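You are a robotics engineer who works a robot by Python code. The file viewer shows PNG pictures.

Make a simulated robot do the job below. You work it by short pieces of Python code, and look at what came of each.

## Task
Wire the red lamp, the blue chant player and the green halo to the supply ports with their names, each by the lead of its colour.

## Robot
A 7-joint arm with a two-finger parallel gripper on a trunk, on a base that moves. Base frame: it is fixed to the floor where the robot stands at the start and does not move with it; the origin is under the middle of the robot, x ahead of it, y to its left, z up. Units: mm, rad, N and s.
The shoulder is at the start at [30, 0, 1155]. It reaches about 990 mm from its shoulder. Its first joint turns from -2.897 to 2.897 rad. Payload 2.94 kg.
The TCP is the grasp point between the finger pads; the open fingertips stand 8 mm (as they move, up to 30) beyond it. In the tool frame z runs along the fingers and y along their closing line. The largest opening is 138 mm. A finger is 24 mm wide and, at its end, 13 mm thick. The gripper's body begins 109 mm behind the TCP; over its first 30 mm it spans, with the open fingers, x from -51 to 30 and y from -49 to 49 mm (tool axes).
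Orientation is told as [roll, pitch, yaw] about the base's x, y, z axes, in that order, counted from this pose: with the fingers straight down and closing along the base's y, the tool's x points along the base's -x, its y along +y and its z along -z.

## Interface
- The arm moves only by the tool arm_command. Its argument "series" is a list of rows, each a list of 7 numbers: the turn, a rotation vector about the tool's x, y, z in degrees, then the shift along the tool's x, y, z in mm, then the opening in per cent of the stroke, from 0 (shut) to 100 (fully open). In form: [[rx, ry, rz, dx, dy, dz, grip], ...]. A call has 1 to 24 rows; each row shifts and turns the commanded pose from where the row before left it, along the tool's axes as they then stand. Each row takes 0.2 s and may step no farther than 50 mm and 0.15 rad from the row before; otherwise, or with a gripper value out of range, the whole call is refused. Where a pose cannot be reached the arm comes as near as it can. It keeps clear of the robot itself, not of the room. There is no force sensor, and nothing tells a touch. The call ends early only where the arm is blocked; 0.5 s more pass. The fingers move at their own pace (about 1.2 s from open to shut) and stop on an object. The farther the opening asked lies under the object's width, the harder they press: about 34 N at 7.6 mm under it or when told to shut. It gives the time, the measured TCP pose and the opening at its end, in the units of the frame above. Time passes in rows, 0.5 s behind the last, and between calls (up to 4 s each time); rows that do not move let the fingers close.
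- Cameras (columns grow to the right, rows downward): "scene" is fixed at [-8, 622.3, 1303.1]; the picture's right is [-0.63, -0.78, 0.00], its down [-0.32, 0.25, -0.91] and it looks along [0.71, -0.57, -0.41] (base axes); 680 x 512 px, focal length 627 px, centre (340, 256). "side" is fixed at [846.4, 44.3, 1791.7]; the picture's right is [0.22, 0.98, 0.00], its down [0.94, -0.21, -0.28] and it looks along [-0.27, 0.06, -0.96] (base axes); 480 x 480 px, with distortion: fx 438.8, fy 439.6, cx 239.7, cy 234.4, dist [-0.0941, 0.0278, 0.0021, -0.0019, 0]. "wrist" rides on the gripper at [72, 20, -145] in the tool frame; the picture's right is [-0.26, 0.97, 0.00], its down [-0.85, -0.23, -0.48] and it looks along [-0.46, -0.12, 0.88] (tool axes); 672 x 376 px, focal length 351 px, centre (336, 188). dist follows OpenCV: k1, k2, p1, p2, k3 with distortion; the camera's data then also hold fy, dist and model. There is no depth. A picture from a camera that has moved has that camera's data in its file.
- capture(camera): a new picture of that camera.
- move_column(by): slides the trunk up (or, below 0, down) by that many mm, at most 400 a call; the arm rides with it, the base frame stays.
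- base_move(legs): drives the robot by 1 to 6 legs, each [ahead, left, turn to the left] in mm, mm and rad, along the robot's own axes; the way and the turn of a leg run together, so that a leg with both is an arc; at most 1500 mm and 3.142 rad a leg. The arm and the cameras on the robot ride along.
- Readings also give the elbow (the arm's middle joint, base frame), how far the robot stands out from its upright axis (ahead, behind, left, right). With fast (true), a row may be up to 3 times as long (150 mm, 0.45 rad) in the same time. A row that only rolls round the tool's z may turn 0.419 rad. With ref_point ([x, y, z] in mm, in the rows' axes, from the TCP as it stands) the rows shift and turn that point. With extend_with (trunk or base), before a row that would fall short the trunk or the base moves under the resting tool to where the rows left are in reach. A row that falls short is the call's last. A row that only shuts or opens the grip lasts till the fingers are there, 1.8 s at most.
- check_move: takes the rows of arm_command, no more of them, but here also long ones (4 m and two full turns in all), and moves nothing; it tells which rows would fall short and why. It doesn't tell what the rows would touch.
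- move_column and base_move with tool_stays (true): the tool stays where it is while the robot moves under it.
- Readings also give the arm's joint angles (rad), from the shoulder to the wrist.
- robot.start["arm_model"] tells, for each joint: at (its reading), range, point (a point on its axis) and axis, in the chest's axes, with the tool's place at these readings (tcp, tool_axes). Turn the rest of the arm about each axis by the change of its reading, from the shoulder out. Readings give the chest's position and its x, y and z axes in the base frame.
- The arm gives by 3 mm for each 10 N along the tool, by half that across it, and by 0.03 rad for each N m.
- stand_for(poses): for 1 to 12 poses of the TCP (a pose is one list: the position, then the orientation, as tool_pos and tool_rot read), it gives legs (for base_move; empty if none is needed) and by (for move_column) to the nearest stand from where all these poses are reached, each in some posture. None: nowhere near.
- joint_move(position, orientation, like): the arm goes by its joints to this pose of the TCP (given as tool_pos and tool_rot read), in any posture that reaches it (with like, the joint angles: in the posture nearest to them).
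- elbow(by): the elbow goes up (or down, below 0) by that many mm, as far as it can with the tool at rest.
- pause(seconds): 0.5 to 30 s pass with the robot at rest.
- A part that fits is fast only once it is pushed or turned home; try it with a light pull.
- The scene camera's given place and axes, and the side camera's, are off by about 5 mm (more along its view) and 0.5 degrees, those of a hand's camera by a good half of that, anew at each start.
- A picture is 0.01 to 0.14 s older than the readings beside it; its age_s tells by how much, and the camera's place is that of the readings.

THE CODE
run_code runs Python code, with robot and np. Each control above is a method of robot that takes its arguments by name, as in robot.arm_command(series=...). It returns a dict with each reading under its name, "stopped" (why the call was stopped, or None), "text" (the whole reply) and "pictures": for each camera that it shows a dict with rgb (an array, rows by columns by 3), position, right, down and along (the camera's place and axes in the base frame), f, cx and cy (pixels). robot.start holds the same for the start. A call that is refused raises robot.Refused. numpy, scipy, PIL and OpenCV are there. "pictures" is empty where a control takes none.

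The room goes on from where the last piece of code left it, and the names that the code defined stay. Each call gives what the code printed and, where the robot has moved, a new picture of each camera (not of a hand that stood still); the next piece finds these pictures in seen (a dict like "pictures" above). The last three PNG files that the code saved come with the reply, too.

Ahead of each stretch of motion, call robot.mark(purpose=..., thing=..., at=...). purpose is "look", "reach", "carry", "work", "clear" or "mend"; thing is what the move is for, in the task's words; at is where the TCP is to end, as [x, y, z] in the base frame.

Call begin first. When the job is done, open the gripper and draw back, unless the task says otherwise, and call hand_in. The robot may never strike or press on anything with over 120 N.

Request:
begin()

```text
The code runs in /workdir/runs/start0.
clock: 0.0
tool_pos: [358.1, 235.7, 1128.3]
tool_rot: [0.001, 0.0, -0.002]
grip_width: 138.1
joint angles: [-0.885, 0.101, -0.279, 1.885, 0.031, 1.159, 0.593]
elbow: [82.0, 46.8, 1511.3]
trunk travel left (down, up): [-375.0, 79.0]
robot x, y, heading: [-2.1, -0.6, 0.001]
stands out: [409.0, 283.0, 329.0, 283.0]
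chest position: [0.1, 1.2, 1155.1]
chest axes: [[1.0, 0.0, 0.0], [0.0, 1.0, 0.0], [0.0, 0.0, 1.0]]
at 0 s; pictures: scene, wrist, side
```

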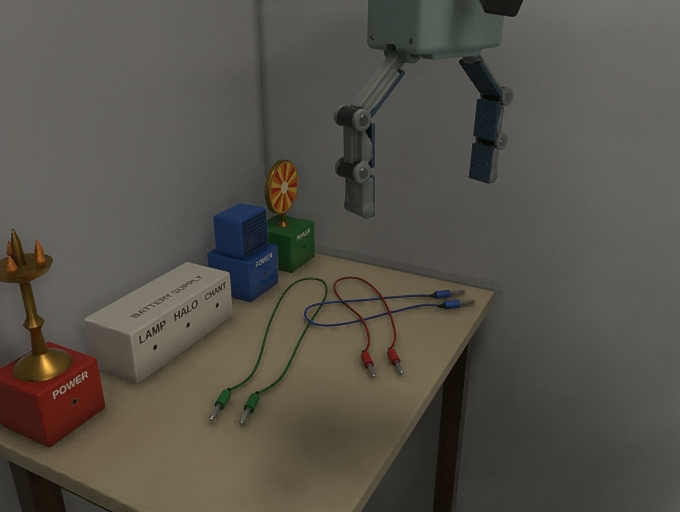

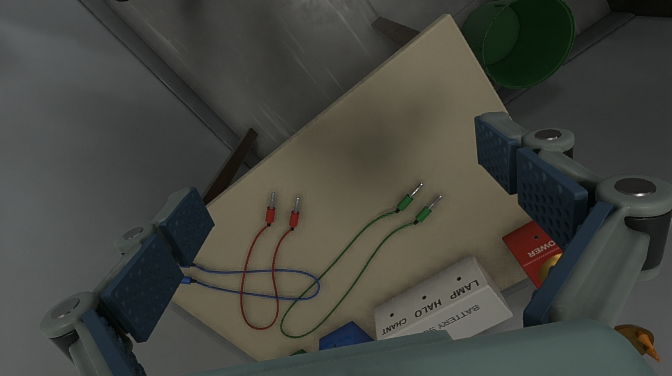

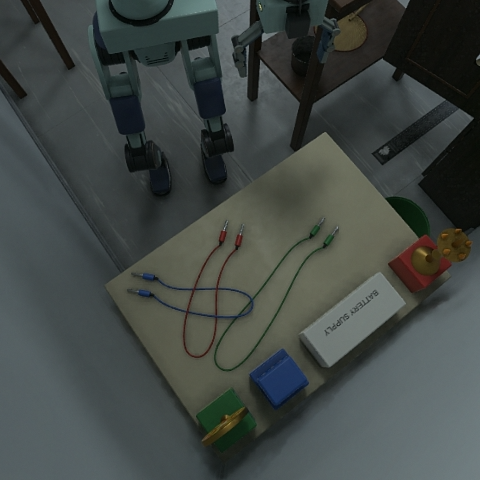

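```python
import cv2, json
from PIL import Image
st=robot.start
for k,v in st.items():
    if k!='pictures': print(k, v)
for c,p in st['pictures'].items():
    print(c,{k:(v if k!='rgb' else v.shape) for k,v in p.items()})
def save(img,name,s=2,box=None):
    if box is not None:
        x0,y0,x1,y1=box; img=img[y0:y1,x0:x1]
    im=cv2.resize(img,None,fx=s,fy=s,interpolation=cv2.INTER_CUBIC)
    Image.fromarray(im).save(name)
def bright(img,g=1.6):
    return np.clip(img.astype(float)*g,0,255).astype(np.uint8)
P0=st['pictures']
save(bright(P0['scene']['rgb']),'a.png',3,(0,140,520,512))
save(bright(P0['side']['rgb']),'b.png',3.5,(90,120,480,470))
save(bright(P0['wrist']['rgb']),'c.png',3,(150,130,600,376))
```

```text
stopped None
text clock: 0.0
tool_pos: [358.1, 235.7, 1128.3]
tool_rot: [0.001, 0.0, -0.002]
grip_width: 138.1
joint angles: [-0.885, 0.101, -0.279, 1.885, 0.031, 1.159, 0.593]
elbow: [82.0, 46.8, 1511.3]
trunk travel left (down, up): [-375.0, 79.0]
robot x, y, heading: [-2.1, -0.6, 0.001]
stands out: [409.0, 283.0, 329.0, 283.0]
chest position: [0.1, 1.2, 1155.1]
chest axes: [[1.0, 0.0, 0.0], [0.0, 1.0, 0.0], [0.0, 0.0, 1.0]]
clock 0.0
tool_pos [358.1, 235.7, 1128.3]
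tool_rot [0.001, 0.0, -0.002]
grip_width 138.1
joint angles [-0.885, 0.101, -0.279, 1.885, 0.031, 1.159, 0.593]
elbow [82.0, 46.8, 1511.3]
trunk travel left (down, up) [-375.0, 79.0]
robot x, y, heading [-2.1, -0.6, 0.001]
stands out [409.0, 283.0, 329.0, 283.0]
chest position [0.1, 1.2, 1155.1]
chest axes [[1.0, 0.0, 0.0], [0.0, 1.0, 0.0], [0.0, 0.0, 1.0]]
arm_model {'at': [-0.88453, 0.10158, -0.2796, 1.88513, 0.03072, 1.1589, 0.59394], 'range': [[-2.86234, 2.86234], [-1.46608, 2.05949], [-2.56563, 2.56563], [0.03491, 2.56563], [-2.86234, 2.86234], [-2.00713, 2.00713], [-3.00197, 3.00197]], 'point': [[30.0, 0.0, -140.0], [30.0, 0.0, 0.0], [37.0, 8.5, 107.4], [81.2, 47.6, 354.8], [177.0, 113.5, 341.3], [357.7, 235.6, 246.0], [357.7, 235.6, 176.0]], 'axis': [[0.0, 0.0, -1.0], [-0.7736, 0.6337, 0.0], [0.0643, 0.0785, 0.9948], [-0.5695, 0.8215, -0.028], [0.7594, 0.5129, -0.4003], [-0.5596, 0.8288, 0.0001], [0.0, 0.0001, -1.0]], 'slides': [False, False, False, False, False, False, False], 'tcp': [357.7, 235.6, -26.0], 'tool_axes': [[-1.0, -0.0001, 0.0], [-0.0001, 1.0, 0.0001], [0.0, 0.0001, -1.0]]}
scene {'position': array([  -8. ,  622.3, 1303.1]), 'right': array([-0.6253, -0.7804,  0.    ]), 'down': array([-0.3163,  0.2534, -0.9142]), 'along': array([ 0.7134, -0.5717, -0.4053]), 'f': 626.7, 'cx': 340.0, 'cy': 256.0, 'age_s': 0.074, 'rgb': (512, 680, 3)}
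wrist {'position': array([ 285.5,  255.9, 1273.8]), 'right': array([2.609e-01, 9.654e-01, 6.000e-04]), 'down': array([ 0.8489, -0.2298,  0.4761]), 'along': array([ 0.4597, -0.1237, -0.8794]), 'f': 350.6, 'cx': 336.0, 'cy': 188.0, 'age_s': 0.048, 'rgb': (376, 672, 3)}
side {'position': array([ 846.4,   44.3, 1791.7]), 'right': array([0.2182, 0.9759, 0.    ]), 'down': array([ 0.937 , -0.2095, -0.2795]), 'along': array([-0.2728,  0.061 , -0.9601]), 'f': 438.8, 'cx': 239.7, 'cy': 234.4, 'fy': 439.6, 'dist': array([-0.0941,  0.0278,  0.0021, -0.0019,  0.    ]), 'model': 'radial', 'age_s': 0.05, 'rgb': (480, 480, 3)}
at 0 s; pictures: a.png, b.png, c.png
```

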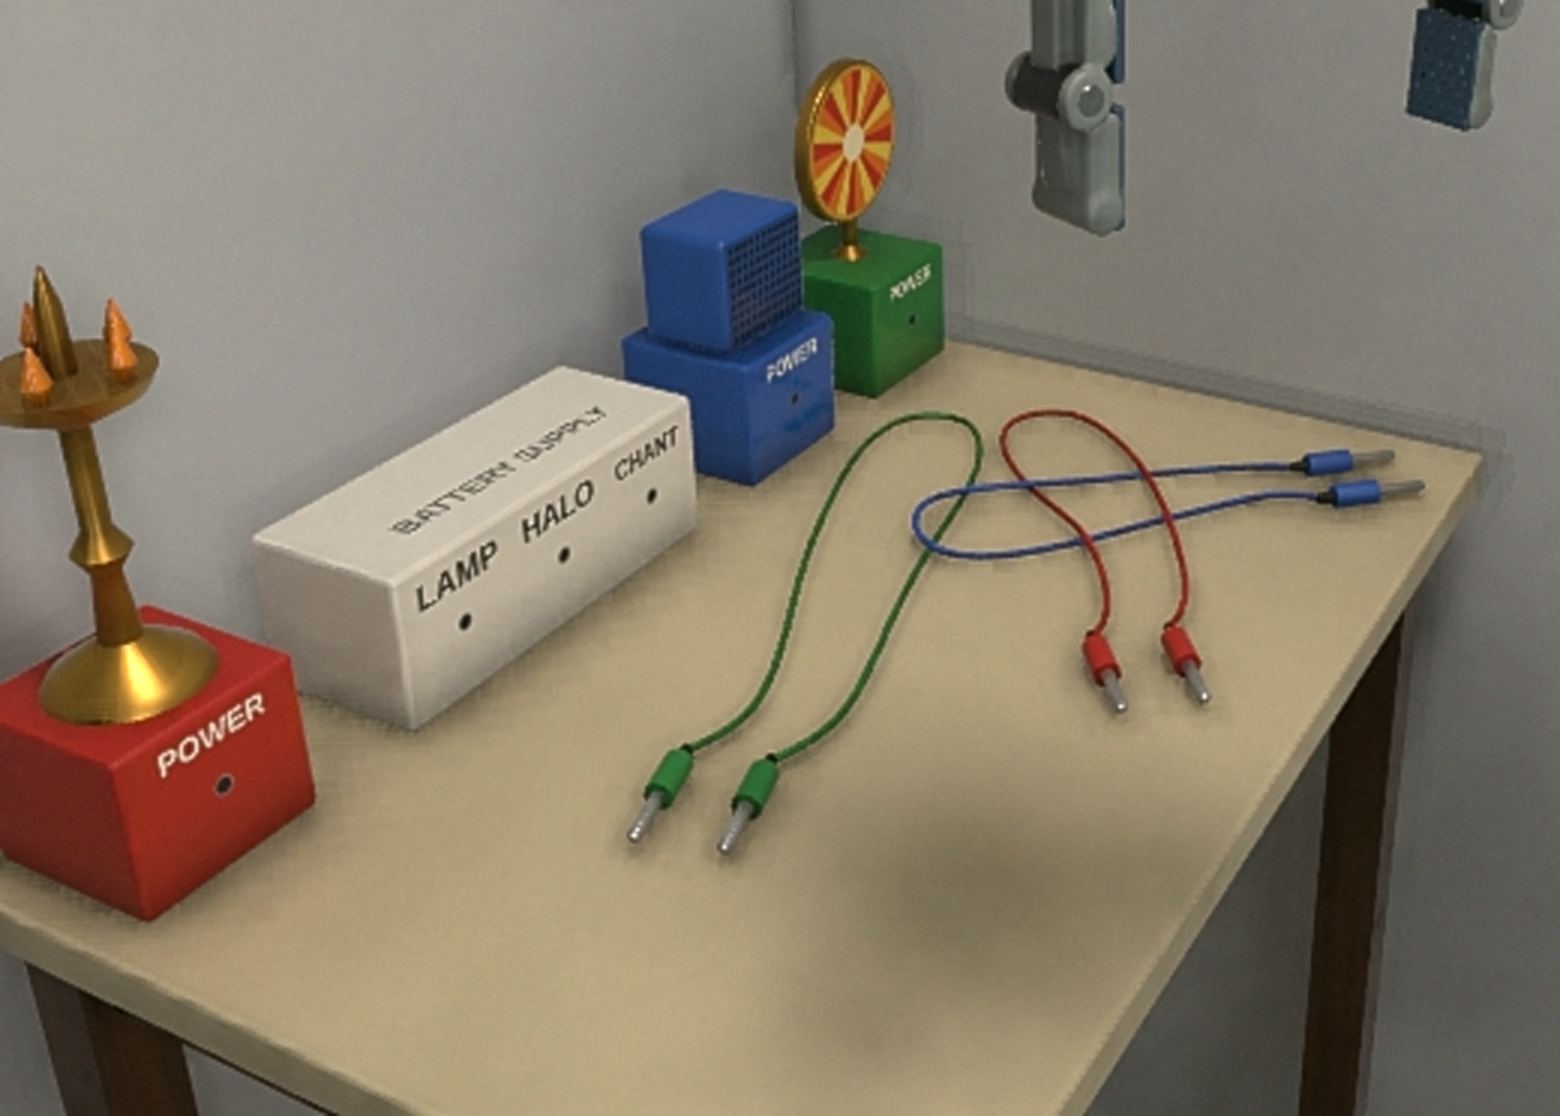

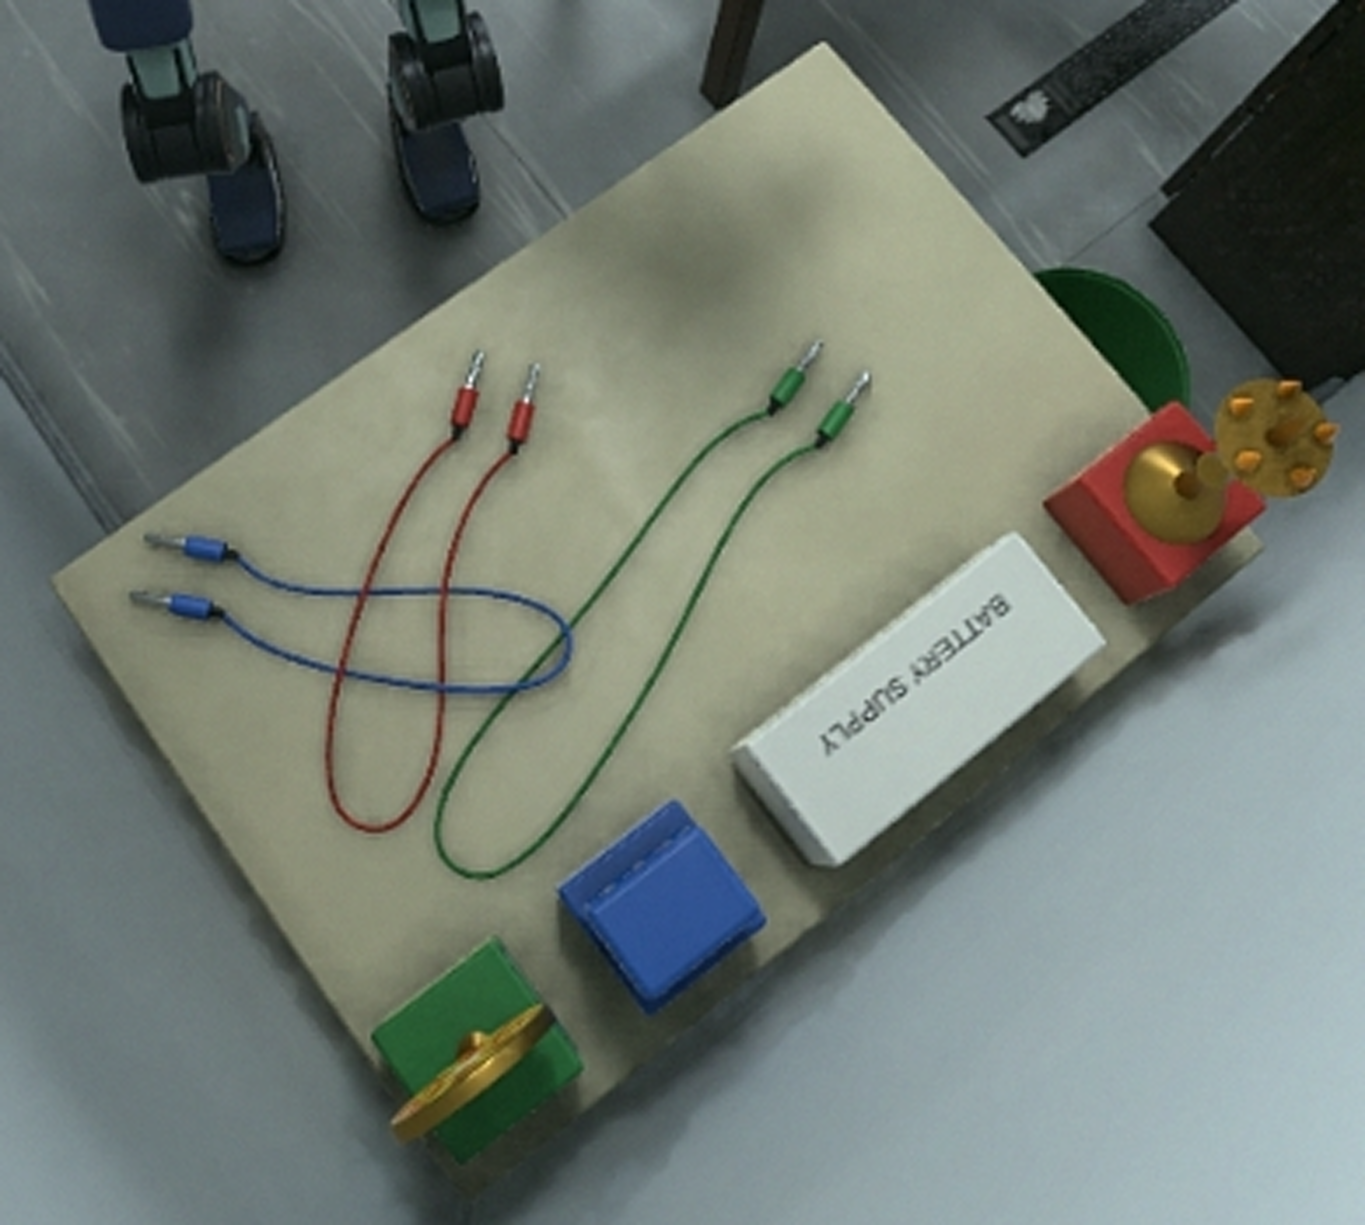

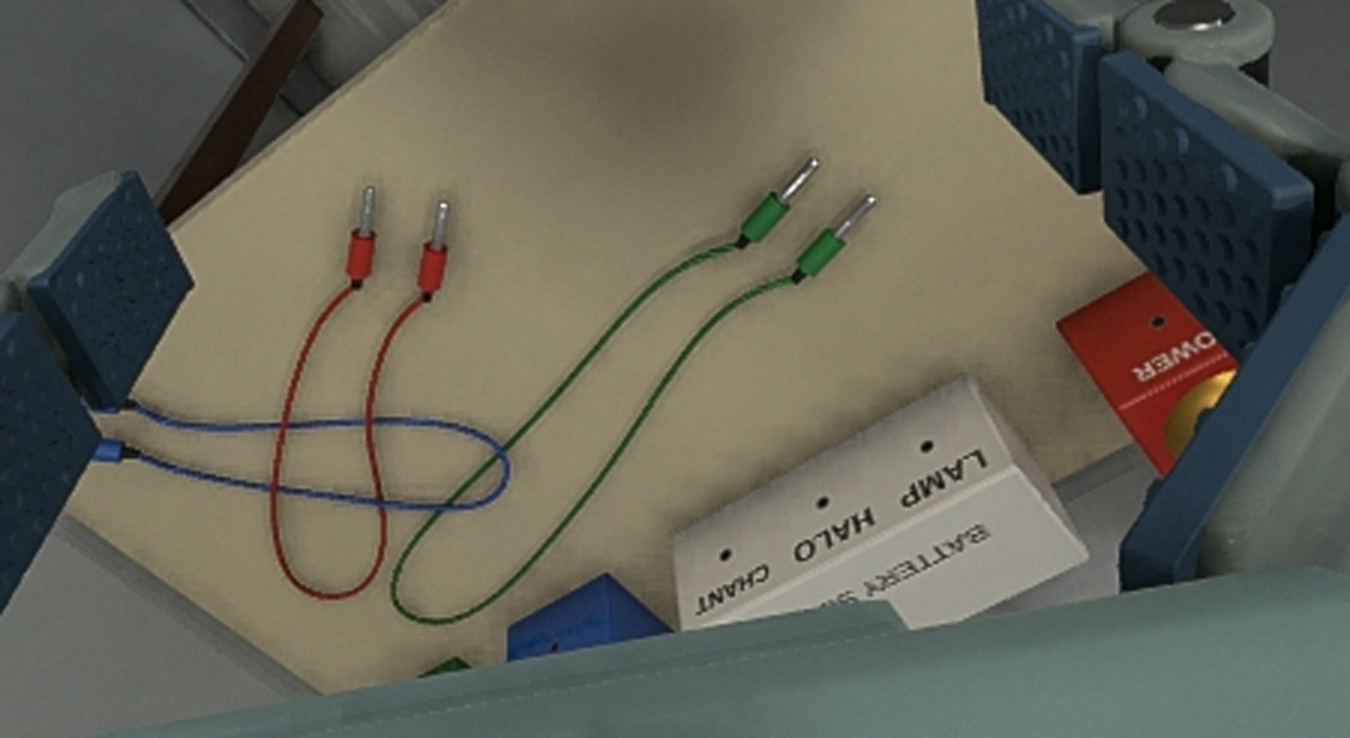

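```python
from scipy.spatial.transform import Rotation as Rot
from scipy.optimize import least_squares
np.set_printoptions(precision=2,suppress=True,linewidth=160)
def camR(p): 
    M=np.array([p['right'],p['down'],p['along']],float)
    U,S,Vt=np.linalg.svd(M); return U@Vt
def proj(p,X):
    X=np.atleast_2d(np.array(X,float)); c=(X-np.array(p['position']))@camR(p).T
    x=c[:,0]/c[:,2]; y=c[:,1]/c[:,2]
    if 'dist' in p:
        k1,k2,p1,p2,k3=p['dist']; r2=x*x+y*y; rad=1+k1*r2+k2*r2*r2+k3*r2**3
        x,y=x*rad+2*p1*x*y+p2*(r2+2*x*x), y*rad+p1*(r2+2*y*y)+2*p2*x*y
    return np.stack([p['f']*x+p['cx'],p.get('fy',p['f'])*y+p['cy']],1).squeeze()
def ray(p,uv):
    x=(uv[0]-p['cx'])/p['f']; y=(uv[1]-p['cy'])/p.get('fy',p['f'])
    if 'dist' in p:
        x,y=cv2.undistortPoints(np.array([[[x,y]]]),np.eye(3),np.array(p['dist']))[0,0]
    d=camR(p).T@np.array([x,y,1.]); return np.array(p['position'],float),d/np.linalg.norm(d)
def tri(obs):
    A=np.zeros((3,3)); b=np.zeros(3)
    for p,uv in obs:
        o,d=ray(p,uv); M=np.eye(3)-np.outer(d,d); A+=M; b+=M@o
    X=np.linalg.solve(A,b)
    return X,[np.round(proj(p,X)-np.array(uv),1).tolist() for p,uv in obs]
def onz(p,uv,z):
    o,d=ray(p,uv); return o+d*(z-o[2])/d[2]
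sc=lambda u,v:(P0['scene'],(u/3,v/3+140))
sd=lambda u,v:(P0['side'],(u/3.5+90,v/3.5+120))
wr=lambda u,v:(P0['wrist'],(u/3+150,v/3+130))
F={
'gA_tip':[sc(634,838),sd(867,375),wr(873,198)],'gA_rear':[sc(688,748),sd(820,443),wr(797,277)],
'gB_tip':[sc(724,850),sd(819,343),wr(815,160)],'gB_rear':[sc(772,758),sd(772,410),wr(742,243)],
'rA_tip':[sc(1120,708),sd(535,365),wr(444,202)],'rA_rear':[sc(1090,633),sd(514,450),wr(427,297)],
'rB_tip':[sc(1204,698),sd(479,352),wr(370,187)],'rB_rear':[sc(1170,626),sd(457,435),wr(357,286)],
'bA_tip':[sc(1393,455),sd(132,597)],'bA_rear':[sc(1295,466),sd(220,613),wr(135,455)],
'bB_tip':[sc(1423,486),sd(146,539)],'bB_rear':[sc(1322,497),sd(235,555),wr(132,405)],
'h_red':[sc(224,785),wr(1158,322)],'h_LAMP':[sc(465,622),wr(926,446)],'h_HALO':[sc(564,555),wr(823,502)],'h_CHANT':[sc(652,496),wr(726,555)],
'sup_tfl':[sc(392,582),sd(1015,533),wr(1015,465)],'sup_tfr':[sc(688,397),sd(745,745)],'sup_tbl':[sc(254,540),sd(1105,641),wr(1088,553)],'sup_tbr':[sc(562,366),sd(835,866)],
'sup_bfl':[sc(414,729),wr(968,374)],'sup_bfr':[sc(696,533),wr(672,535)],
'red_bfr':[sc(315,802),sd(1044,503),wr(1057,322)],
'blue_bfl':[sc(752,486),wr(607,573),sd(674,799)],'blue_bfr':[sc(834,428),sd(558,889),wr(509,627)],
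'green_bfl':[sc(875,397),sd(497,936),wr(456,657)],
'tab_fr':[sc(1481,457),sd(52,579)],
}
for k,o in F.items():
    X,r=tri(o); print(k,X,r)
```

```text
gA_tip [596.37 344.74 789.4 ] [[2.0, 0.1], [1.2, 0.2], [-0.3, 0.1]]
gA_rear [635.27 297.9  791.59] [[0.9, 0.6], [0.6, -0.0], [-0.1, 0.6]]
gB_tip [566.56 318.59 788.46] [[1.9, 0.2], [1.1, 0.2], [-0.3, 0.3]]
gB_rear [605.64 272.25 791.3 ] [[0.7, 0.6], [0.6, -0.1], [-0.4, 0.6]]
rA_tip [539.35 122.87 789.49] [[0.3, 0.4], [0.9, 0.1], [-1.2, 0.4]]
rA_rear [594.52  95.12 791.64] [[-0.2, 0.8], [0.6, -0.2], [-1.1, 0.7]]
rB_tip [521.09  87.13 788.89] [[-0.4, 0.8], [0.7, -0.1], [-1.5, 0.7]]
rB_rear [576.03  59.67 791.55] [[-1.1, 0.4], [0.5, -0.1], [-1.6, 0.1]]
bA_tip [ 634.85 -175.28  789.1 ] [[-1.3, 0.3], [-0.9, -0.5]]
bA_rear [ 659.52 -117.    789.82] [[-1.4, 0.7], [0.4, -0.1], [-2.1, 0.4]]
bB_tip [ 598.5  -160.07  788.47] [[-1.2, 0.3], [-0.8, -0.5]]
bB_rear [ 623.35 -101.15  789.57] [[-1.4, 0.9], [0.3, -0.2], [-2.0, 0.5]]
h_red [696.33 478.9  819.15] [[1.6, 1.5], [1.3, 1.3]]
h_LAMP [749.9  349.9  821.31] [[1.3, 1.2], [1.0, 1.2]]
h_HALO [775.13 286.43 823.62] [[1.1, 1.0], [0.8, 1.0]]
h_CHANT [800.92 223.09 825.34] [[0.8, 0.7], [0.6, 0.8]]
sup_tfl [733.06 384.54 863.39] [[2.7, 1.8], [1.0, 0.0], [0.9, 1.7]]
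sup_tfr [820.12 186.36 866.66] [[1.2, 0.1], [0.9, 0.3]]
sup_tbl [810.03 419.78 863.19] [[2.9, 1.8], [1.2, 0.1], [0.9, 1.5]]
sup_tbr [899.44 220.91 866.58] [[1.5, 0.1], [1.2, 0.3]]
sup_bfl [735.38 386.39 785.26] [[0.9, 0.8], [0.7, 0.8]]
sup_bfr [821.31 188.98 782.48] [[0.3, 0.3], [0.2, 0.3]]
red_bfr [709.17 439.09 785.29] [[3.3, 0.5], [1.1, 0.4], [0.9, 0.2]]
blue_bfl [838.73 142.13 788.82] [[0.1, 0.5], [0.9, 0.6], [-0.8, -0.2]]
blue_bfr [876.84  60.42 785.41] [[0.1, 0.8], [0.3, -0.2], [-0.4, 0.9]]
green_bfl [895.97  16.47 786.48] [[0.0, 0.8], [0.1, -0.2], [-0.2, 0.9]]
tab_fr [ 609.8  -227.79  780.94] [[-1.1, 0.3], [-0.8, -0.5]]
at 0 s; pictures: none, as the robot has not moved
```

```python
caps={c:[robot.capture(camera=c)['pictures'][c] for i in range(6)] for c in ['scene','side','wrist']}
AV={}
for c in caps:
    p=dict(caps[c][0]); p['rgb']=np.mean([q['rgb'] for q in caps[c]],0).astype(np.uint8); AV[c]=p
    print(c,p['position'],np.std(np.array([q['rgb'] for q in caps[c]],float),0).mean())
a=cv2.resize(bright(AV['scene']['rgb'])[270:340,290:410],None,fx=10,fy=10,interpolation=cv2.INTER_CUBIC)
b=cv2.resize(bright(AV['wrist']['rgb'])[255:315,225:345],None,fx=10,fy=10,interpolation=cv2.INTER_CUBIC)
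Image.fromarray(np.vstack([a,b])).save('a.png')
TH=0.414
def st2b(s,t,z): return np.array([s*np.cos(TH)-t*np.sin(TH),s*np.sin(TH)+t*np.cos(TH),z])
def b2st(p): p=np.asarray(p); return np.array([p[0]*np.cos(TH)+p[1]*np.sin(TH),-p[0]*np.sin(TH)+p[1]*np.cos(TH),p[2]])
def topview(p,z,s0=400,s1=1000,t0=-520,t1=320,k=1.6,grid=50,g=1.5):
    T,S=np.meshgrid(t1-(np.arange(int((t1-t0)*k))+.5)/k,s1-(np.arange(int((s1-s0)*k))+.5)/k)
    X=np.stack([S*np.cos(TH)-T*np.sin(TH),S*np.sin(TH)+T*np.cos(TH),np.full_like(S,z)],-1).reshape(-1,3)
    uv=proj(p,X).reshape(S.shape+(2,)).astype(np.float32)-.5
    im=bright(cv2.remap(p['rgb'],uv[...,0],uv[...,1],cv2.INTER_CUBIC),g).copy()
    if grid:
        for s in range(int(np.ceil(s0/grid))*grid,int(s1),grid):
            y=int((s1-s)*k); cv2.line(im,(0,y),(8,y),(255,255,0),1); cv2.putText(im,str(s),(10,y+4),0,.4,(255,255,0),1)
            for t in range(int(np.ceil(t0/grid))*grid,int(t1),grid): cv2.circle(im,(int((t1-t)*k),y),1,(0,0,0),-1)
        for t in range(int(np.ceil(t0/grid))*grid,int(t1),grid):
            x=int((t1-t)*k); cv2.line(im,(x,0),(x,8),(255,255,0),1); cv2.putText(im,str(t),(x-14,22),0,.4,(255,255,0),1)
    return im
Image.fromarray(topview(AV['side'],785)).save('b.png')
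save(bright(AV['side']['rgb']),'c.png',2.5)
for k,o in F.items(): print(k,b2st(tri(o)[0]))
```

```text
scene [  -8.   622.3 1303.1] 0.6948496374077847
side [ 846.4   44.3 1791.7] 0.6682234733059321
wrist [ 285.5  255.9 1273.8] 3.506446829832792
gA_tip [684.66  75.71 789.4 ]
gA_rear [701.44  17.19 791.59]
gB_tip [646.85  63.76 788.46]
gB_rear [663.99   5.62 791.3 ]
rA_tip [ 543.21 -104.47  789.49]
rA_rear [ 582.56 -152.07  791.64]
rB_tip [ 512.12 -129.85  788.89]
rB_rear [ 551.37 -177.09  791.55]
bA_tip [ 510.71 -415.85  789.1 ]
bA_rear [ 556.74 -372.42  789.82]
bB_tip [ 483.55 -387.31  788.47]
bB_rear [ 530.   -343.36  789.57]
h_red [830.15 158.32 819.15]
h_LAMP [827.3   18.67 821.31]
h_HALO [824.87 -49.58 823.62]
h_CHANT [ 823.01 -117.95  825.34]
sup_tfl [825.82  57.17 863.39]
sup_tfr [ 825.8  -159.3   866.66]
sup_tbl [910.47  58.46 863.19]
sup_tbr [ 912.33 -159.57  866.58]
sup_bfl [828.69  57.92 785.26]
sup_bfr [ 827.94 -157.38  782.48]
red_bfr [825.89 116.72 785.29]
blue_bfl [ 825.04 -207.28  788.82]
blue_bfr [ 827.07 -297.41  785.41]
green_bfl [ 826.9  -345.34  786.48]
tab_fr [ 466.65 -453.85  780.94]
at 0 s; pictures: a.png, b.png, c.png
```

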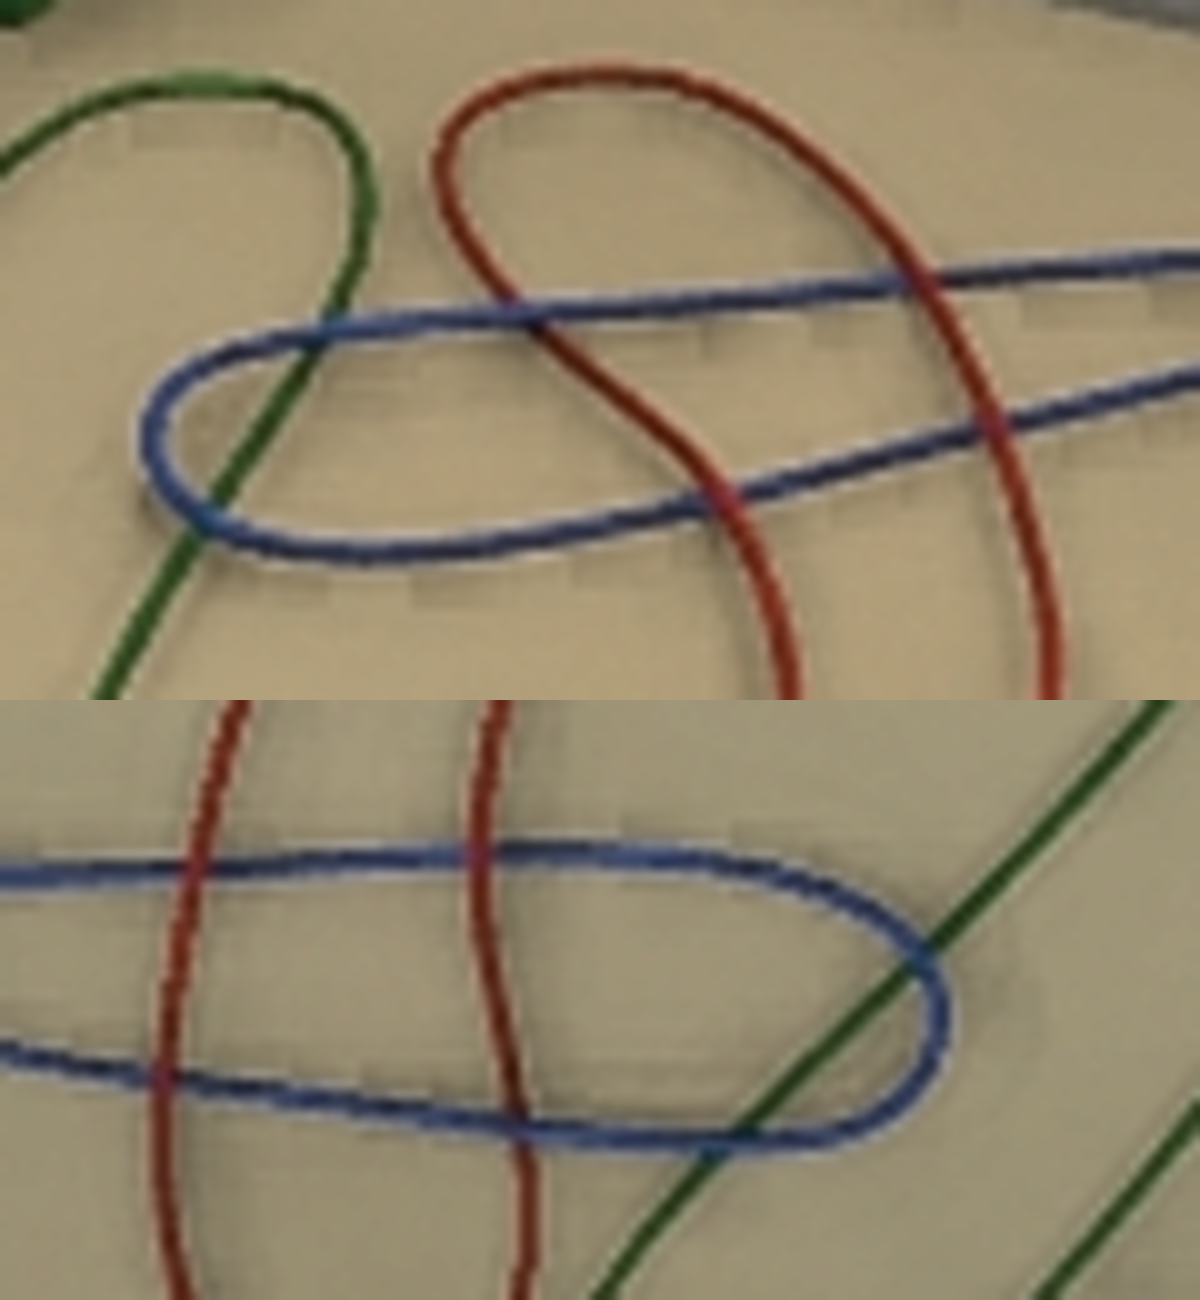

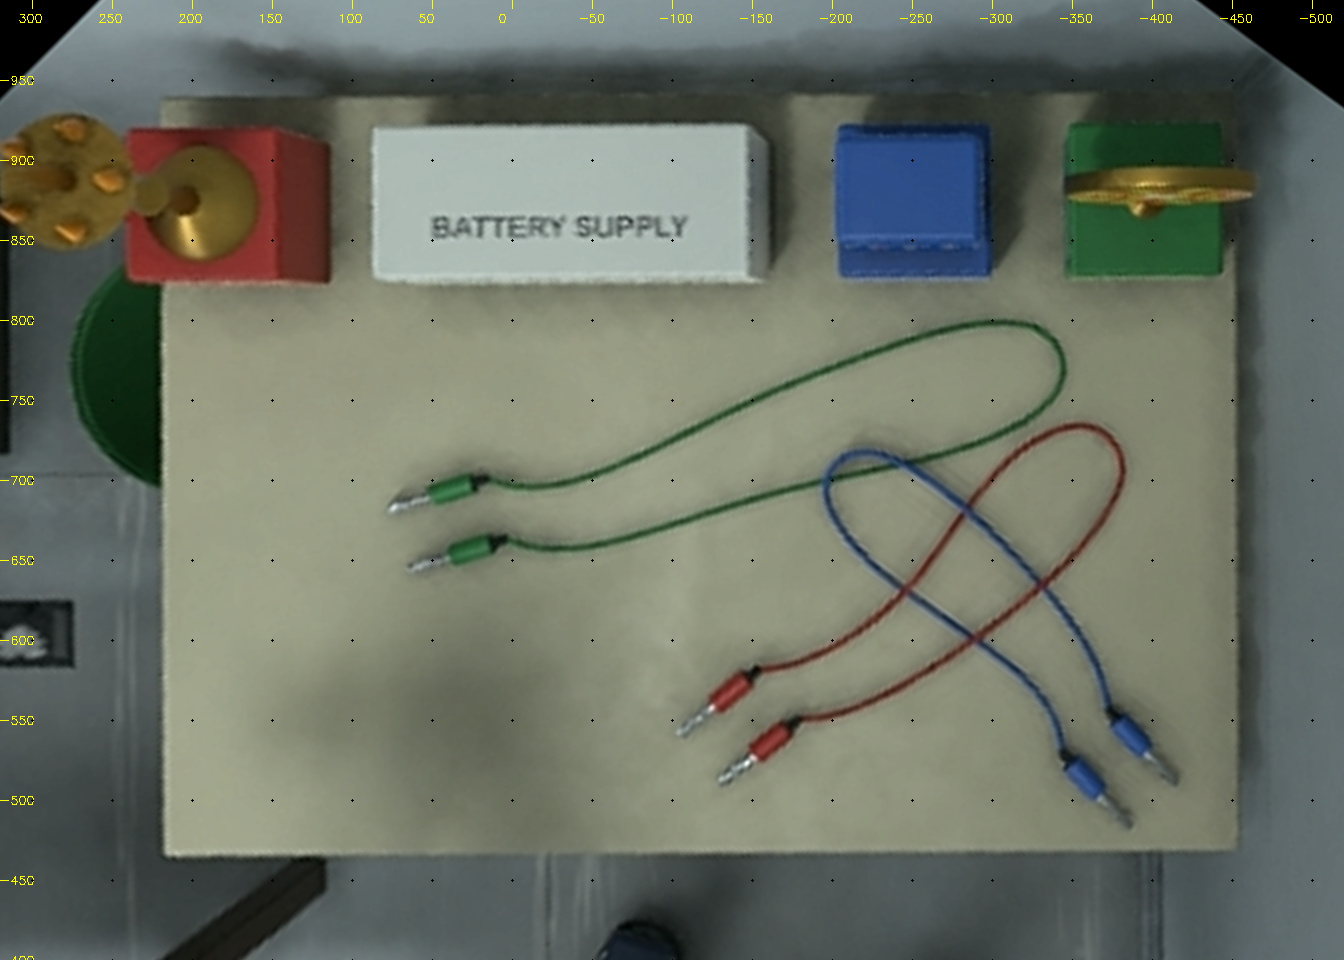

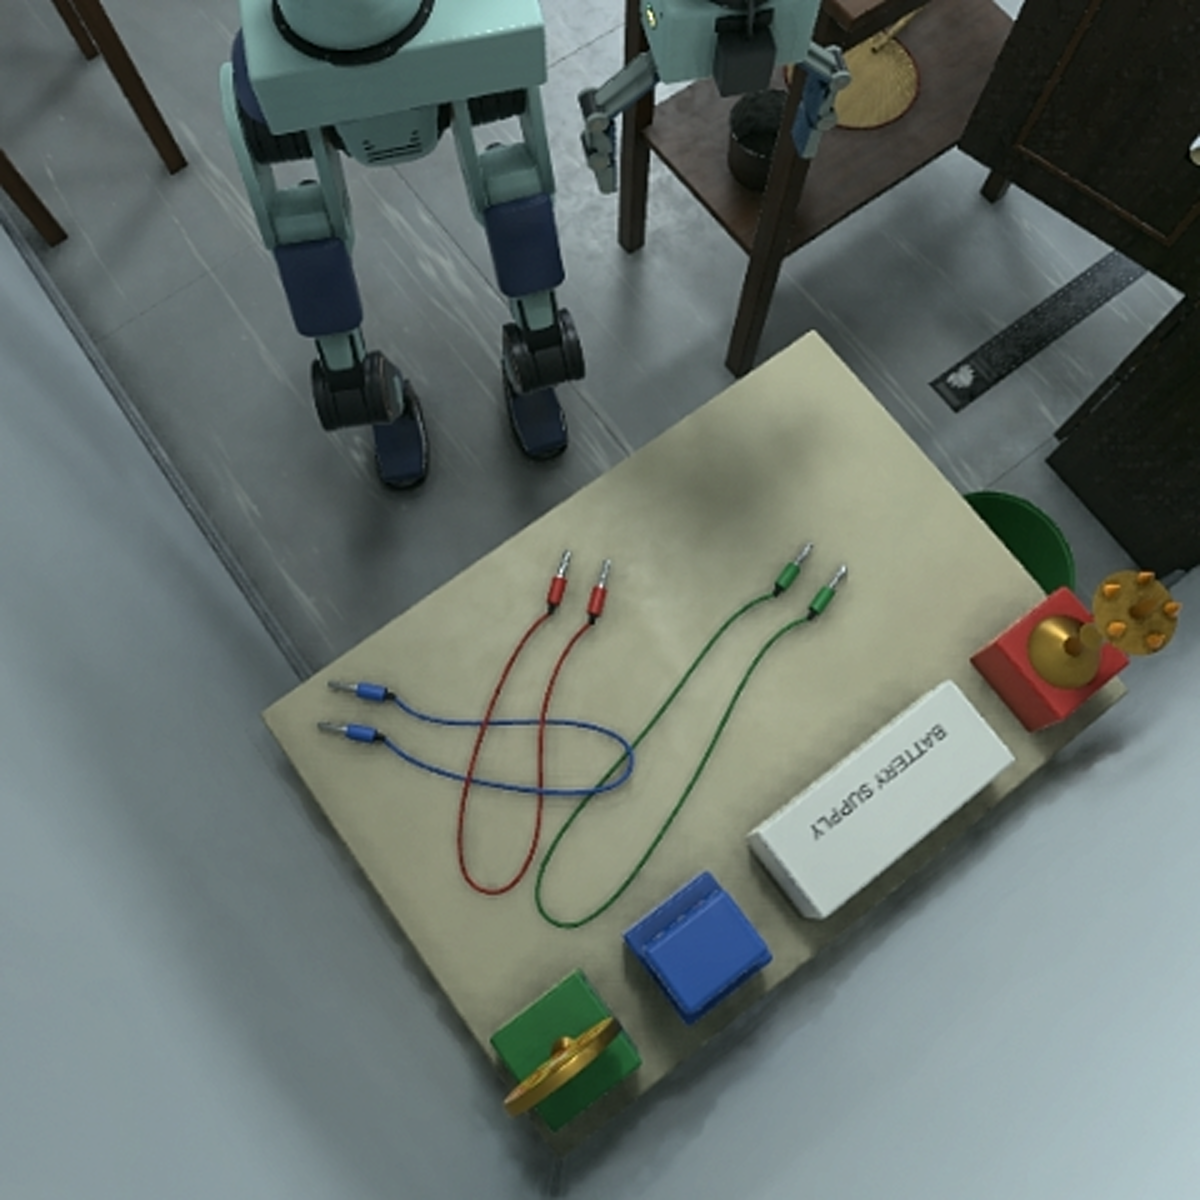

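```python
S=AV['side']; C=AV['scene']
for uv in [(312,672),(200,500),(60,290),(298,680),(185,505),(45,295)]:
    print('floor',uv,b2st(onz(S,(uv[0]/2.5,uv[1]/2.5),0)))
# room corner line in scene
for uv in [(259,20),(262,100),(266,170)]:
    o,d=ray(C,uv); print('corner dir',b2st(o),b2st(d), [b2st(o+d*(s-b2st(o)[0])/b2st(d)[0]) for s in (950,970,1000)])
print('furniture leg',b2st(onz(S,(738/2.5,372/2.5),0)),b2st(onz(S,(630/2.5,248/2.5),0)),b2st(onz(S,(178/2.5,168/2.5),0)),b2st(onz(S,(55/2.5,243/2.5),0)))
print('feet',onz(S,(402/2.5,487/2.5),0),onz(S,(540/2.5,460/2.5),0))
def ons(p,uv,s):
    o,d=ray(p,uv); o2,d2=b2st(o),b2st(d); return o2+d2*(s-o2[0])/d2[0]
for k,uv in dict(red=(224,785),L=(465,622),H=(564,555),Cc=(652,496),blue=(795,399),green=(912,320),bluetop=(833,315),greentop=(943,245),redtop=(290,657)).items(): print(k,ons(*sc(*uv),827))
print('lamp tip',b2st(tri([sc(41,266),sd(1295,425)])[0]))
print('speaker top', ons(*sc(724,240),848), ons(*sc(797,205),848))
print('halo', ons(*sc(862,60),868), ons(*sc(893,130),868),ons(*sc(812,150),868))
print('dish', ons(*sc(158,362),850),ons(*sc(60,425),850))
R0=np.array([[-1,0,0],[0,1,0],[0,0,-1.]])
def Rtool(rpy): return Rot.from_euler('xyz',rpy).as_matrix()@R0
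def rpy(R): return Rot.from_matrix(R@R0.T).as_euler('xyz')
for tilt in (0.35,0.5):
    poses=[list(st2b(812,t,822))+[0,-tilt,TH] for t in (160,19,-118,-252,-390)]
    poses+=[[641,-128,790,0,-tilt,-1.97],[610,-115,790,0,-tilt,-1.97],[562,67,790,0,-tilt,2.68],[592,289,790,0,-tilt,2.26],[621,315,790,0,-tilt,2.26]]
    print(Rtool([0,-tilt,0])[:,2])
    print(robot.stand_for(poses=[list(map(float,p)) for p in poses])['text'])
    for p in poses: print(np.array(p),robot.stand_for(poses=[list(map(float,p))])['text'])
```

```text
floor (312, 672) [ 208.28 -466.18    0.  ]
floor (200, 500) [-171.34 -463.64    0.  ]
floor (60, 290) [-707.56 -468.85    0.  ]
floor (298, 680) [ 205.84 -492.53   -0.  ]
floor (185, 505) [-179.32 -490.02    0.  ]
floor (45, 295) [-715.96 -497.37   -0.  ]
corner dir [ 243.01  572.95 1303.1 ] [ 0.57 -0.82 -0.06] [array([ 950.  , -456.41, 1232.18]), array([ 970.  , -485.53, 1230.18]), array([1000.  , -529.21, 1227.17])]
corner dir [ 243.01  572.95 1303.1 ] [ 0.56 -0.81 -0.17] [array([ 950.  , -453.25, 1086.53]), array([ 970.  , -482.28, 1080.41]), array([1000.  , -525.82, 1071.22])]
corner dir [ 243.01  572.95 1303.1 ] [ 0.54 -0.79 -0.28] [array([ 950.  , -455.12,  945.72]), array([ 970.  , -484.2 ,  935.61]), array([1000.  , -527.82,  920.44])]
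furniture leg [196.17 451.6    0.  ] [-128.3   449.83    0.  ] [-810.53 -150.74    0.  ] [-808.1  -428.64    0.  ]
feet [  85.67 -139.81    0.  ] [ 89.12 106.64   0.  ]
red [827.   162.24 825.15]
L [827.    21.06 824.78]
H [827.   -49.84 824.61]
Cc [ 827.   -121.    824.13]
blue [ 827.   -257.32  823.92]
green [ 827.   -393.39  823.46]
bluetop [ 827.   -301.53  861.4 ]
greentop [ 827.   -435.37  861.52]
redtop [827.   119.73 862.6 ]
lamp tip [ 870.16  153.16 1040.55]
speaker top [ 848.   -226.78  930.96] [ 848.   -299.86  928.72]
halo [ 868.   -408.32  988.17] [ 868.   -443.2   932.56] [ 868.   -347.76  946.11]
dish [ 850.    136.53 1001.06] [850.   181.89 993.53]
[ 0.34  0.   -0.94]
legs: [[225.0, 0.0, 0.0]]
by: 0.0
[679.04 473.13 822.     0.    -0.35   0.41] legs: [[150.0, 75.0, 0.0]]
by: 0.0
[735.76 344.04 822.     0.    -0.35   0.41] legs: [[150.0, 0.0, 0.0]]
by: 0.0
[790.87 218.62 822.     0.    -0.35   0.41] legs: [[150.0, 0.0, 0.0]]
by: 0.0
[844.77  95.94 822.     0.    -0.35   0.41] legs: [[225.0, 0.0, 0.0]]
by: 0.0
[900.29 -30.41 822.     0.    -0.35   0.41] legs: [[225.0, 0.0, 0.0]]
by: 0.0
[ 641.   -128.    790.      0.     -0.35   -1.97] legs: [[150.0, 0.0, 0.0]]
by: 0.0
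[ 610.   -115.    790.      0.     -0.35   -1.97] legs: [[75.0, 0.0, 0.0]]
by: 0.0
[562.    67.   790.     0.    -0.35   2.68] legs: [[75.0, 0.0, 0.0]]
by: 0.0
[592.   289.   790.     0.    -0.35   2.26] legs: [[75.0, 75.0, 0.0]]
by: 0.0
[621.   315.   790.     0.    -0.35   2.26] legs: [[150.0, 0.0, 0.0]]
by: 0.0
[ 0.48  0.   -0.88]
legs: [[225.0, 0.0, 0.0]]
by: 0.0
[679.04 473.13 822.     0.    -0.5    0.41] legs: [[75.0, 75.0, 0.0]]
by: -100.0
[735.76 344.04 822.     0.    -0.5    0.41] legs: [[75.0, 75.0, 0.0]]
by: 0.0
[790.87 218.62 822.     0.    -0.5    0.41] legs: [[150.0, 0.0, 0.0]]
by: 0.0
[844.77  95.94 822.     0.    -0.5    0.41] legs: [[150.0, 0.0, 0.0]]
by: 0.0
[900.29 -30.41 822.     0.    -0.5    0.41] legs: [[225.0, 0.0, 0.0]]
by: 0.0
[ 641.   -128.    790.      0.     -0.5    -1.97] legs: [[150.0, 0.0, 0.0]]
by: 0.0
[ 610.   -115.    790.      0.     -0.5    -1.97] legs: [[75.0, 0.0, 0.0]]
by: 0.0
[562.    67.   790.     0.    -0.5    2.68] legs: [[150.0, 0.0, 0.0]]
by: 0.0
[592.   289.   790.     0.    -0.5    2.26] legs: [[150.0, 0.0, 0.0]]
by: 0.0
[621.   315.   790.     0.    -0.5    2.26] legs: [[150.0, 75.0, 0.0]]
by: 0.0
at 0 s; pictures: scene, wrist, side
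```

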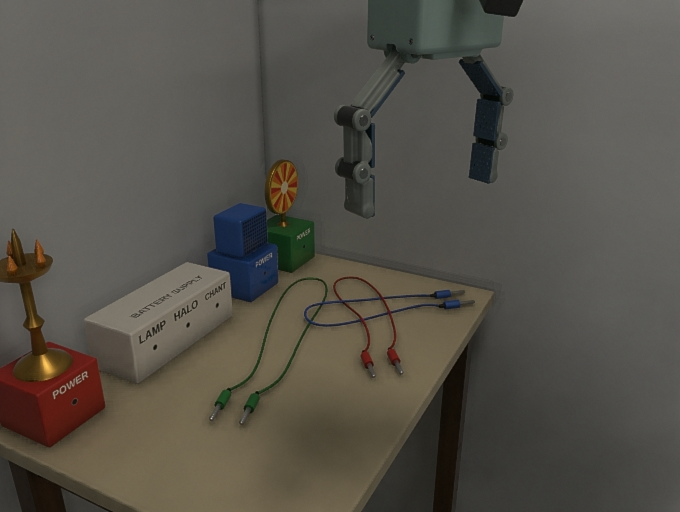

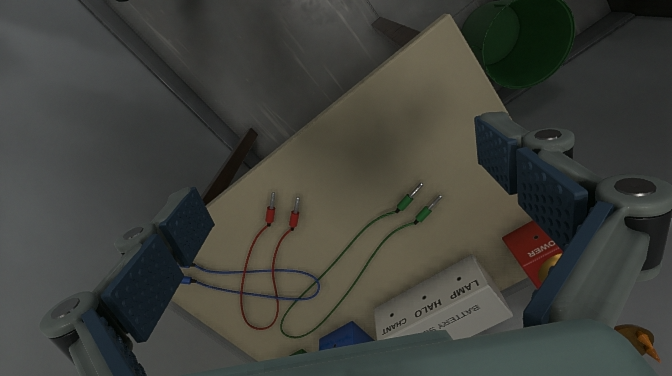

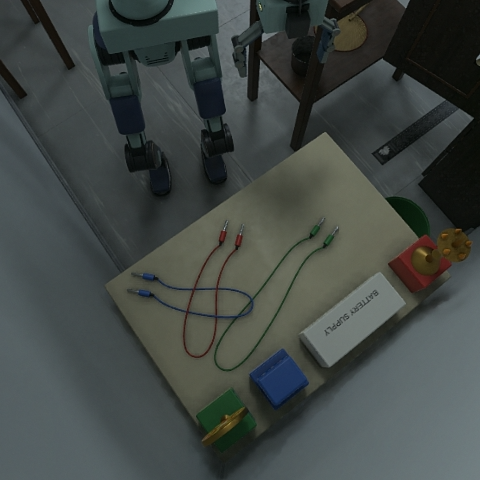

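```python
LOG=[]   # (label, reply)
def show(r):
    print({k:r.get(k) for k in ['stopped','clock','tool_pos','tool_rot','grip_width','joint angles','elbow','chest position']})
robot.mark(purpose='reach',thing='green lead',at=[528,236,1128])
r=robot.base_move(legs=[[170,0,0]]); print(r['text']); LAST=r
```

```text
clock: 1.3
tool_pos: [532.5, 235.7, 1128.4]
tool_rot: [-0.001, 0.004, -0.001]
grip_width: 138.1
joint angles: [-0.883, 0.103, -0.281, 1.883, 0.033, 1.161, 0.592]
elbow: [253.3, 47.6, 1506.5]
trunk travel left (down, up): [-375.0, 79.0]
robot x, y, heading: [171.8, -0.3, 0.001]
stands out: [411.0, 283.0, 328.0, 283.0]
chest position: [175.2, -0.7, 1154.8]
chest axes: [[1.0, 0.0, -0.0021], [0.0, 1.0, 0.0], [0.0021, 0.0, 1.0]]
at 1 s; pictures: scene, wrist, side
```

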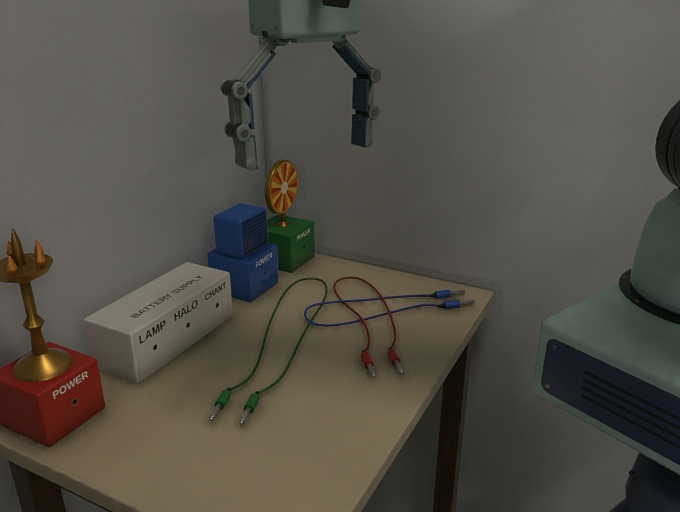

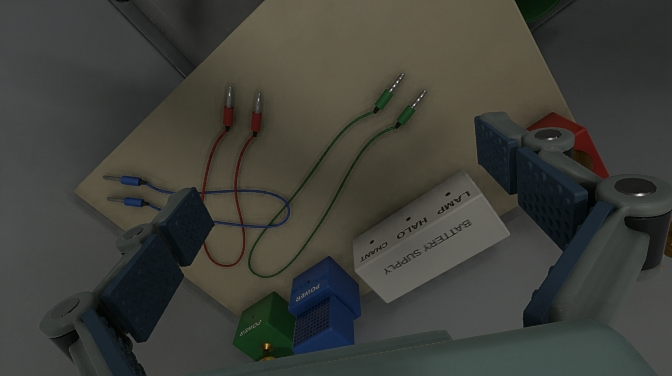

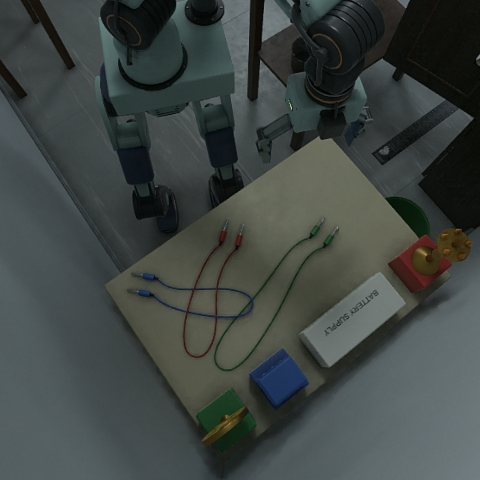

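```python
from scipy.interpolate import CubicSpline, PchipInterpolator
W1=dict(seen['wrist']); W1['tool']=(np.array(r['tool_pos']),Rtool(r['tool_rot']))
W0=dict(P0['wrist']); W0['tool']=(np.array(st['tool_pos']),Rtool(st['tool_rot']))
save(bright(W1['rgb'],2),'a.png',3,(70,50,530,376))
for W in (W0,W1):
    p,R=W['tool']; print(R.T@(W['position']-p), (camR(W)@R).round(4).tolist(), W['age_s'])
AM=st['arm_model']
def fk(q,chest,full=False):
    T=np.eye(4); pts=[]
    for i in range(7):
        a=np.array(AM['axis'][i]);a=a/np.linalg.norm(a); pt=np.array(AM['point'][i])
        pts.append(T[:3,:3]@pt+T[:3,3]+chest)
        Rr=Rot.from_rotvec(a*(q[i]-AM['at'][i])).as_matrix(); M=np.eye(4); M[:3,:3]=Rr; M[:3,3]=pt-Rr@pt; T=T@M
    p=T[:3,:3]@np.array(AM['tcp'])+T[:3,3]+chest; R=T[:3,:3]@np.array(AM['tool_axes']).T
    return (p,R,pts) if full else (p,R)
def ik(p,R,q0,chest):
    q=np.array(q0,float)
    def e(q):
        pp,RR=fk(q,chest); return np.r_[(p-pp)/300,Rot.from_matrix(R@RR.T).as_rotvec()]
    for it in range(40):
        e0=e(q)
        if np.linalg.norm(e0)<1e-5: break
        J=np.array([(e0-e(q+1e-5*np.eye(7)[i]))/1e-5 for i in range(7)]).T
        dq=J.T@np.linalg.solve(J@J.T+1e-4*np.eye(6),e0); q+=dq*min(1,.3/np.abs(dq).max())
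    return q,np.linalg.norm(e(q))
# pose as 6-vector in table frame: s,t,z,roll,tilt,yaw_rel ; grip in mm
def pose(v): return st2b(*v[:3]), Rtool([v[3],-v[4],v[5]+TH])
def unpose(p,R):
    e=rpy(R); return np.r_[b2st(p),e[0],-e[1],(e[2]-TH+np.pi)%(2*np.pi)-np.pi]
def meas(r): return unpose(np.array(r['tool_pos']),Rtool(r['tool_rot']))
CMD=np.r_[meas(r),138.]
def plan(wps,step=35,rstep=0.12,start=None,ease=True,nmin=1):
    P=np.array([CMD if start is None else start]+[np.array(w,float) for w in wps])
    def dist(a,b):
        Ra,Rb=pose(a)[1],pose(b)[1]
        return max(np.linalg.norm(a[:3]-b[:3])/step, Rot.from_matrix(Ra.T@Rb).magnitude()/rstep,1e-3)
    u=np.r_[0,np.cumsum([max(np.linalg.norm(P[i,:3]-P[i+1,:3])/step,np.linalg.norm(P[i,3:6]-P[i+1,3:6])/rstep,1e-3) for i in range(len(P)-1)])]
    f=PchipInterpolator(u,P) if len(P)>2 else (lambda x:P[0]+np.outer(np.atleast_1d(x)/u[-1],P[1]-P[0]))
    uu=np.linspace(0,u[-1],300); Q=f(uu); L=np.r_[0,np.cumsum([dist(Q[i],Q[i+1])-0 for i in range(299)])]
    tot=L[-1]
    n=max(nmin,int(np.ceil(tot+(1.5 if ease and tot>1.5 else 0))))
    w=np.ones(n)
    if ease and n>=4: w[0]=.55; w[-1]=.35; w[-2]=.75
    elif ease and n==3: w[0]=.8; w[-1]=.6
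    x=np.cumsum(w)/w.sum()*tot
    return list(f(np.interp(x,L,uu)))
def torows(seq,start=None):
    prev=CMD if start is None else start; rows=[]
    for v in seq:
        p0,Ra=pose(prev); p1,Rb=pose(v)
        rows.append([*np.degrees(Rot.from_matrix(Ra.T@Rb).as_rotvec()),*(Ra.T@(p1-p0)),float(np.clip(v[6]/138*100,0,100))]); prev=v
    return [[float(x) for x in row] for row in rows]
VIEWS=[]
def go(seq,label=''):
    global CMD,LAST
    for i in range(0,len(seq),24):
        part=seq[i:i+24]
        r=robot.arm_command(series=torows(part)); CMD=np.array(part[-1]); LAST=r
        if r['stopped']: print('STOPPED',r['text']); break
    m=meas(r); print(label,'rows',len(seq),'t',r['clock'],'meas',m[:3],m[3:].round(3).tolist(),'err',m[:3]-CMD[:3],(m[3:]-CMD[3:6]).round(3).tolist(),'grip',r['grip_width'],'q',r['joint angles'],'elbow',b2st(r['elbow']),'chest',r['chest position'])
    return r
def sim(seq,q0=None):
    q=np.array(LAST['joint angles'] if q0 is None else q0); ch=np.array(LAST['chest position'])
    for v in seq: q,e=ik(*pose(v),q,ch)
    print('q',q,'e',round(e,4),'elbow',b2st(fk(q,ch,True)[2][3]),'wrist',b2st(fk(q,ch,True)[2][5])); return q
TILT=0.35
yawA=np.arctan2(75.71-17.19,684.66-701.44); print(yawA,CMD)
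pre=[700,25,900,0,TILT,yawA,28]
seq=plan([pre],step=40,rstep=0.13); print(len(seq)); q=sim(seq)
print(robot.check_move(series=torows(seq))['text'])
for t in (-393,-257,-121,-50,21,162):
    sim(plan([[805,t,845,0,TILT,0,14]],start=np.array(pre)),q)
```

```text
[  72.64   20.2  -145.48] [[-0.259, 0.9659, 0.0004], [-0.8493, -0.2276, -0.4763], [-0.46, -0.1237, 0.8793]] 0.048
[  72.49   20.08 -143.53] [[-0.2607, 0.9654, 0.0004], [-0.85, -0.2293, -0.4742], [-0.4577, -0.124, 0.8804]] 0.038
1.8500436389459334 [ 582.33    1.58 1128.4    -0.     -0.     -0.42  138.  ]
20
q [-0.28  0.79  0.24  1.62  0.23  0.84 -1.97] e 0.0 elbow [ 464.31 -112.93 1385.69] wrist [ 725.69  -64.66 1155.51]
every row is in reach
q [-0.02  1.05 -0.24  1.27  0.67  0.62 -1.  ] e 0.0 elbow [ 487.96 -216.06 1306.09] wrist [ 711.74 -392.98 1100.51]
q [-0.26  0.92 -0.24  1.55  0.73  0.44 -0.9 ] e 0.0 elbow [ 489.72 -137.94 1345.81] wrist [ 711.74 -256.98 1100.51]
q [-0.56  0.88 -0.3   1.67  0.75  0.35 -0.68] e 0.0 elbow [ 484.23  -48.96 1358.76] wrist [ 711.74 -120.98 1100.51]
q [-0.74  0.89 -0.37  1.67  0.75  0.35 -0.53] e 0.0 elbow [ 475.74    2.26 1355.88] wrist [ 711.74  -49.98 1100.51]
q [-0.92  0.93 -0.44  1.63  0.74  0.38 -0.36] e 0.0 elbow [ 462.31   53.4  1346.22] wrist [ 711.74   21.02 1100.51]
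q [-1.22  1.05 -0.58  1.43  0.68  0.51  0.01] e 0.0 elbow [ 428.4   139.22 1307.48] wrist [ 711.74  162.03 1100.51]
at 1 s; pictures: scene, wrist, side, a.png
```

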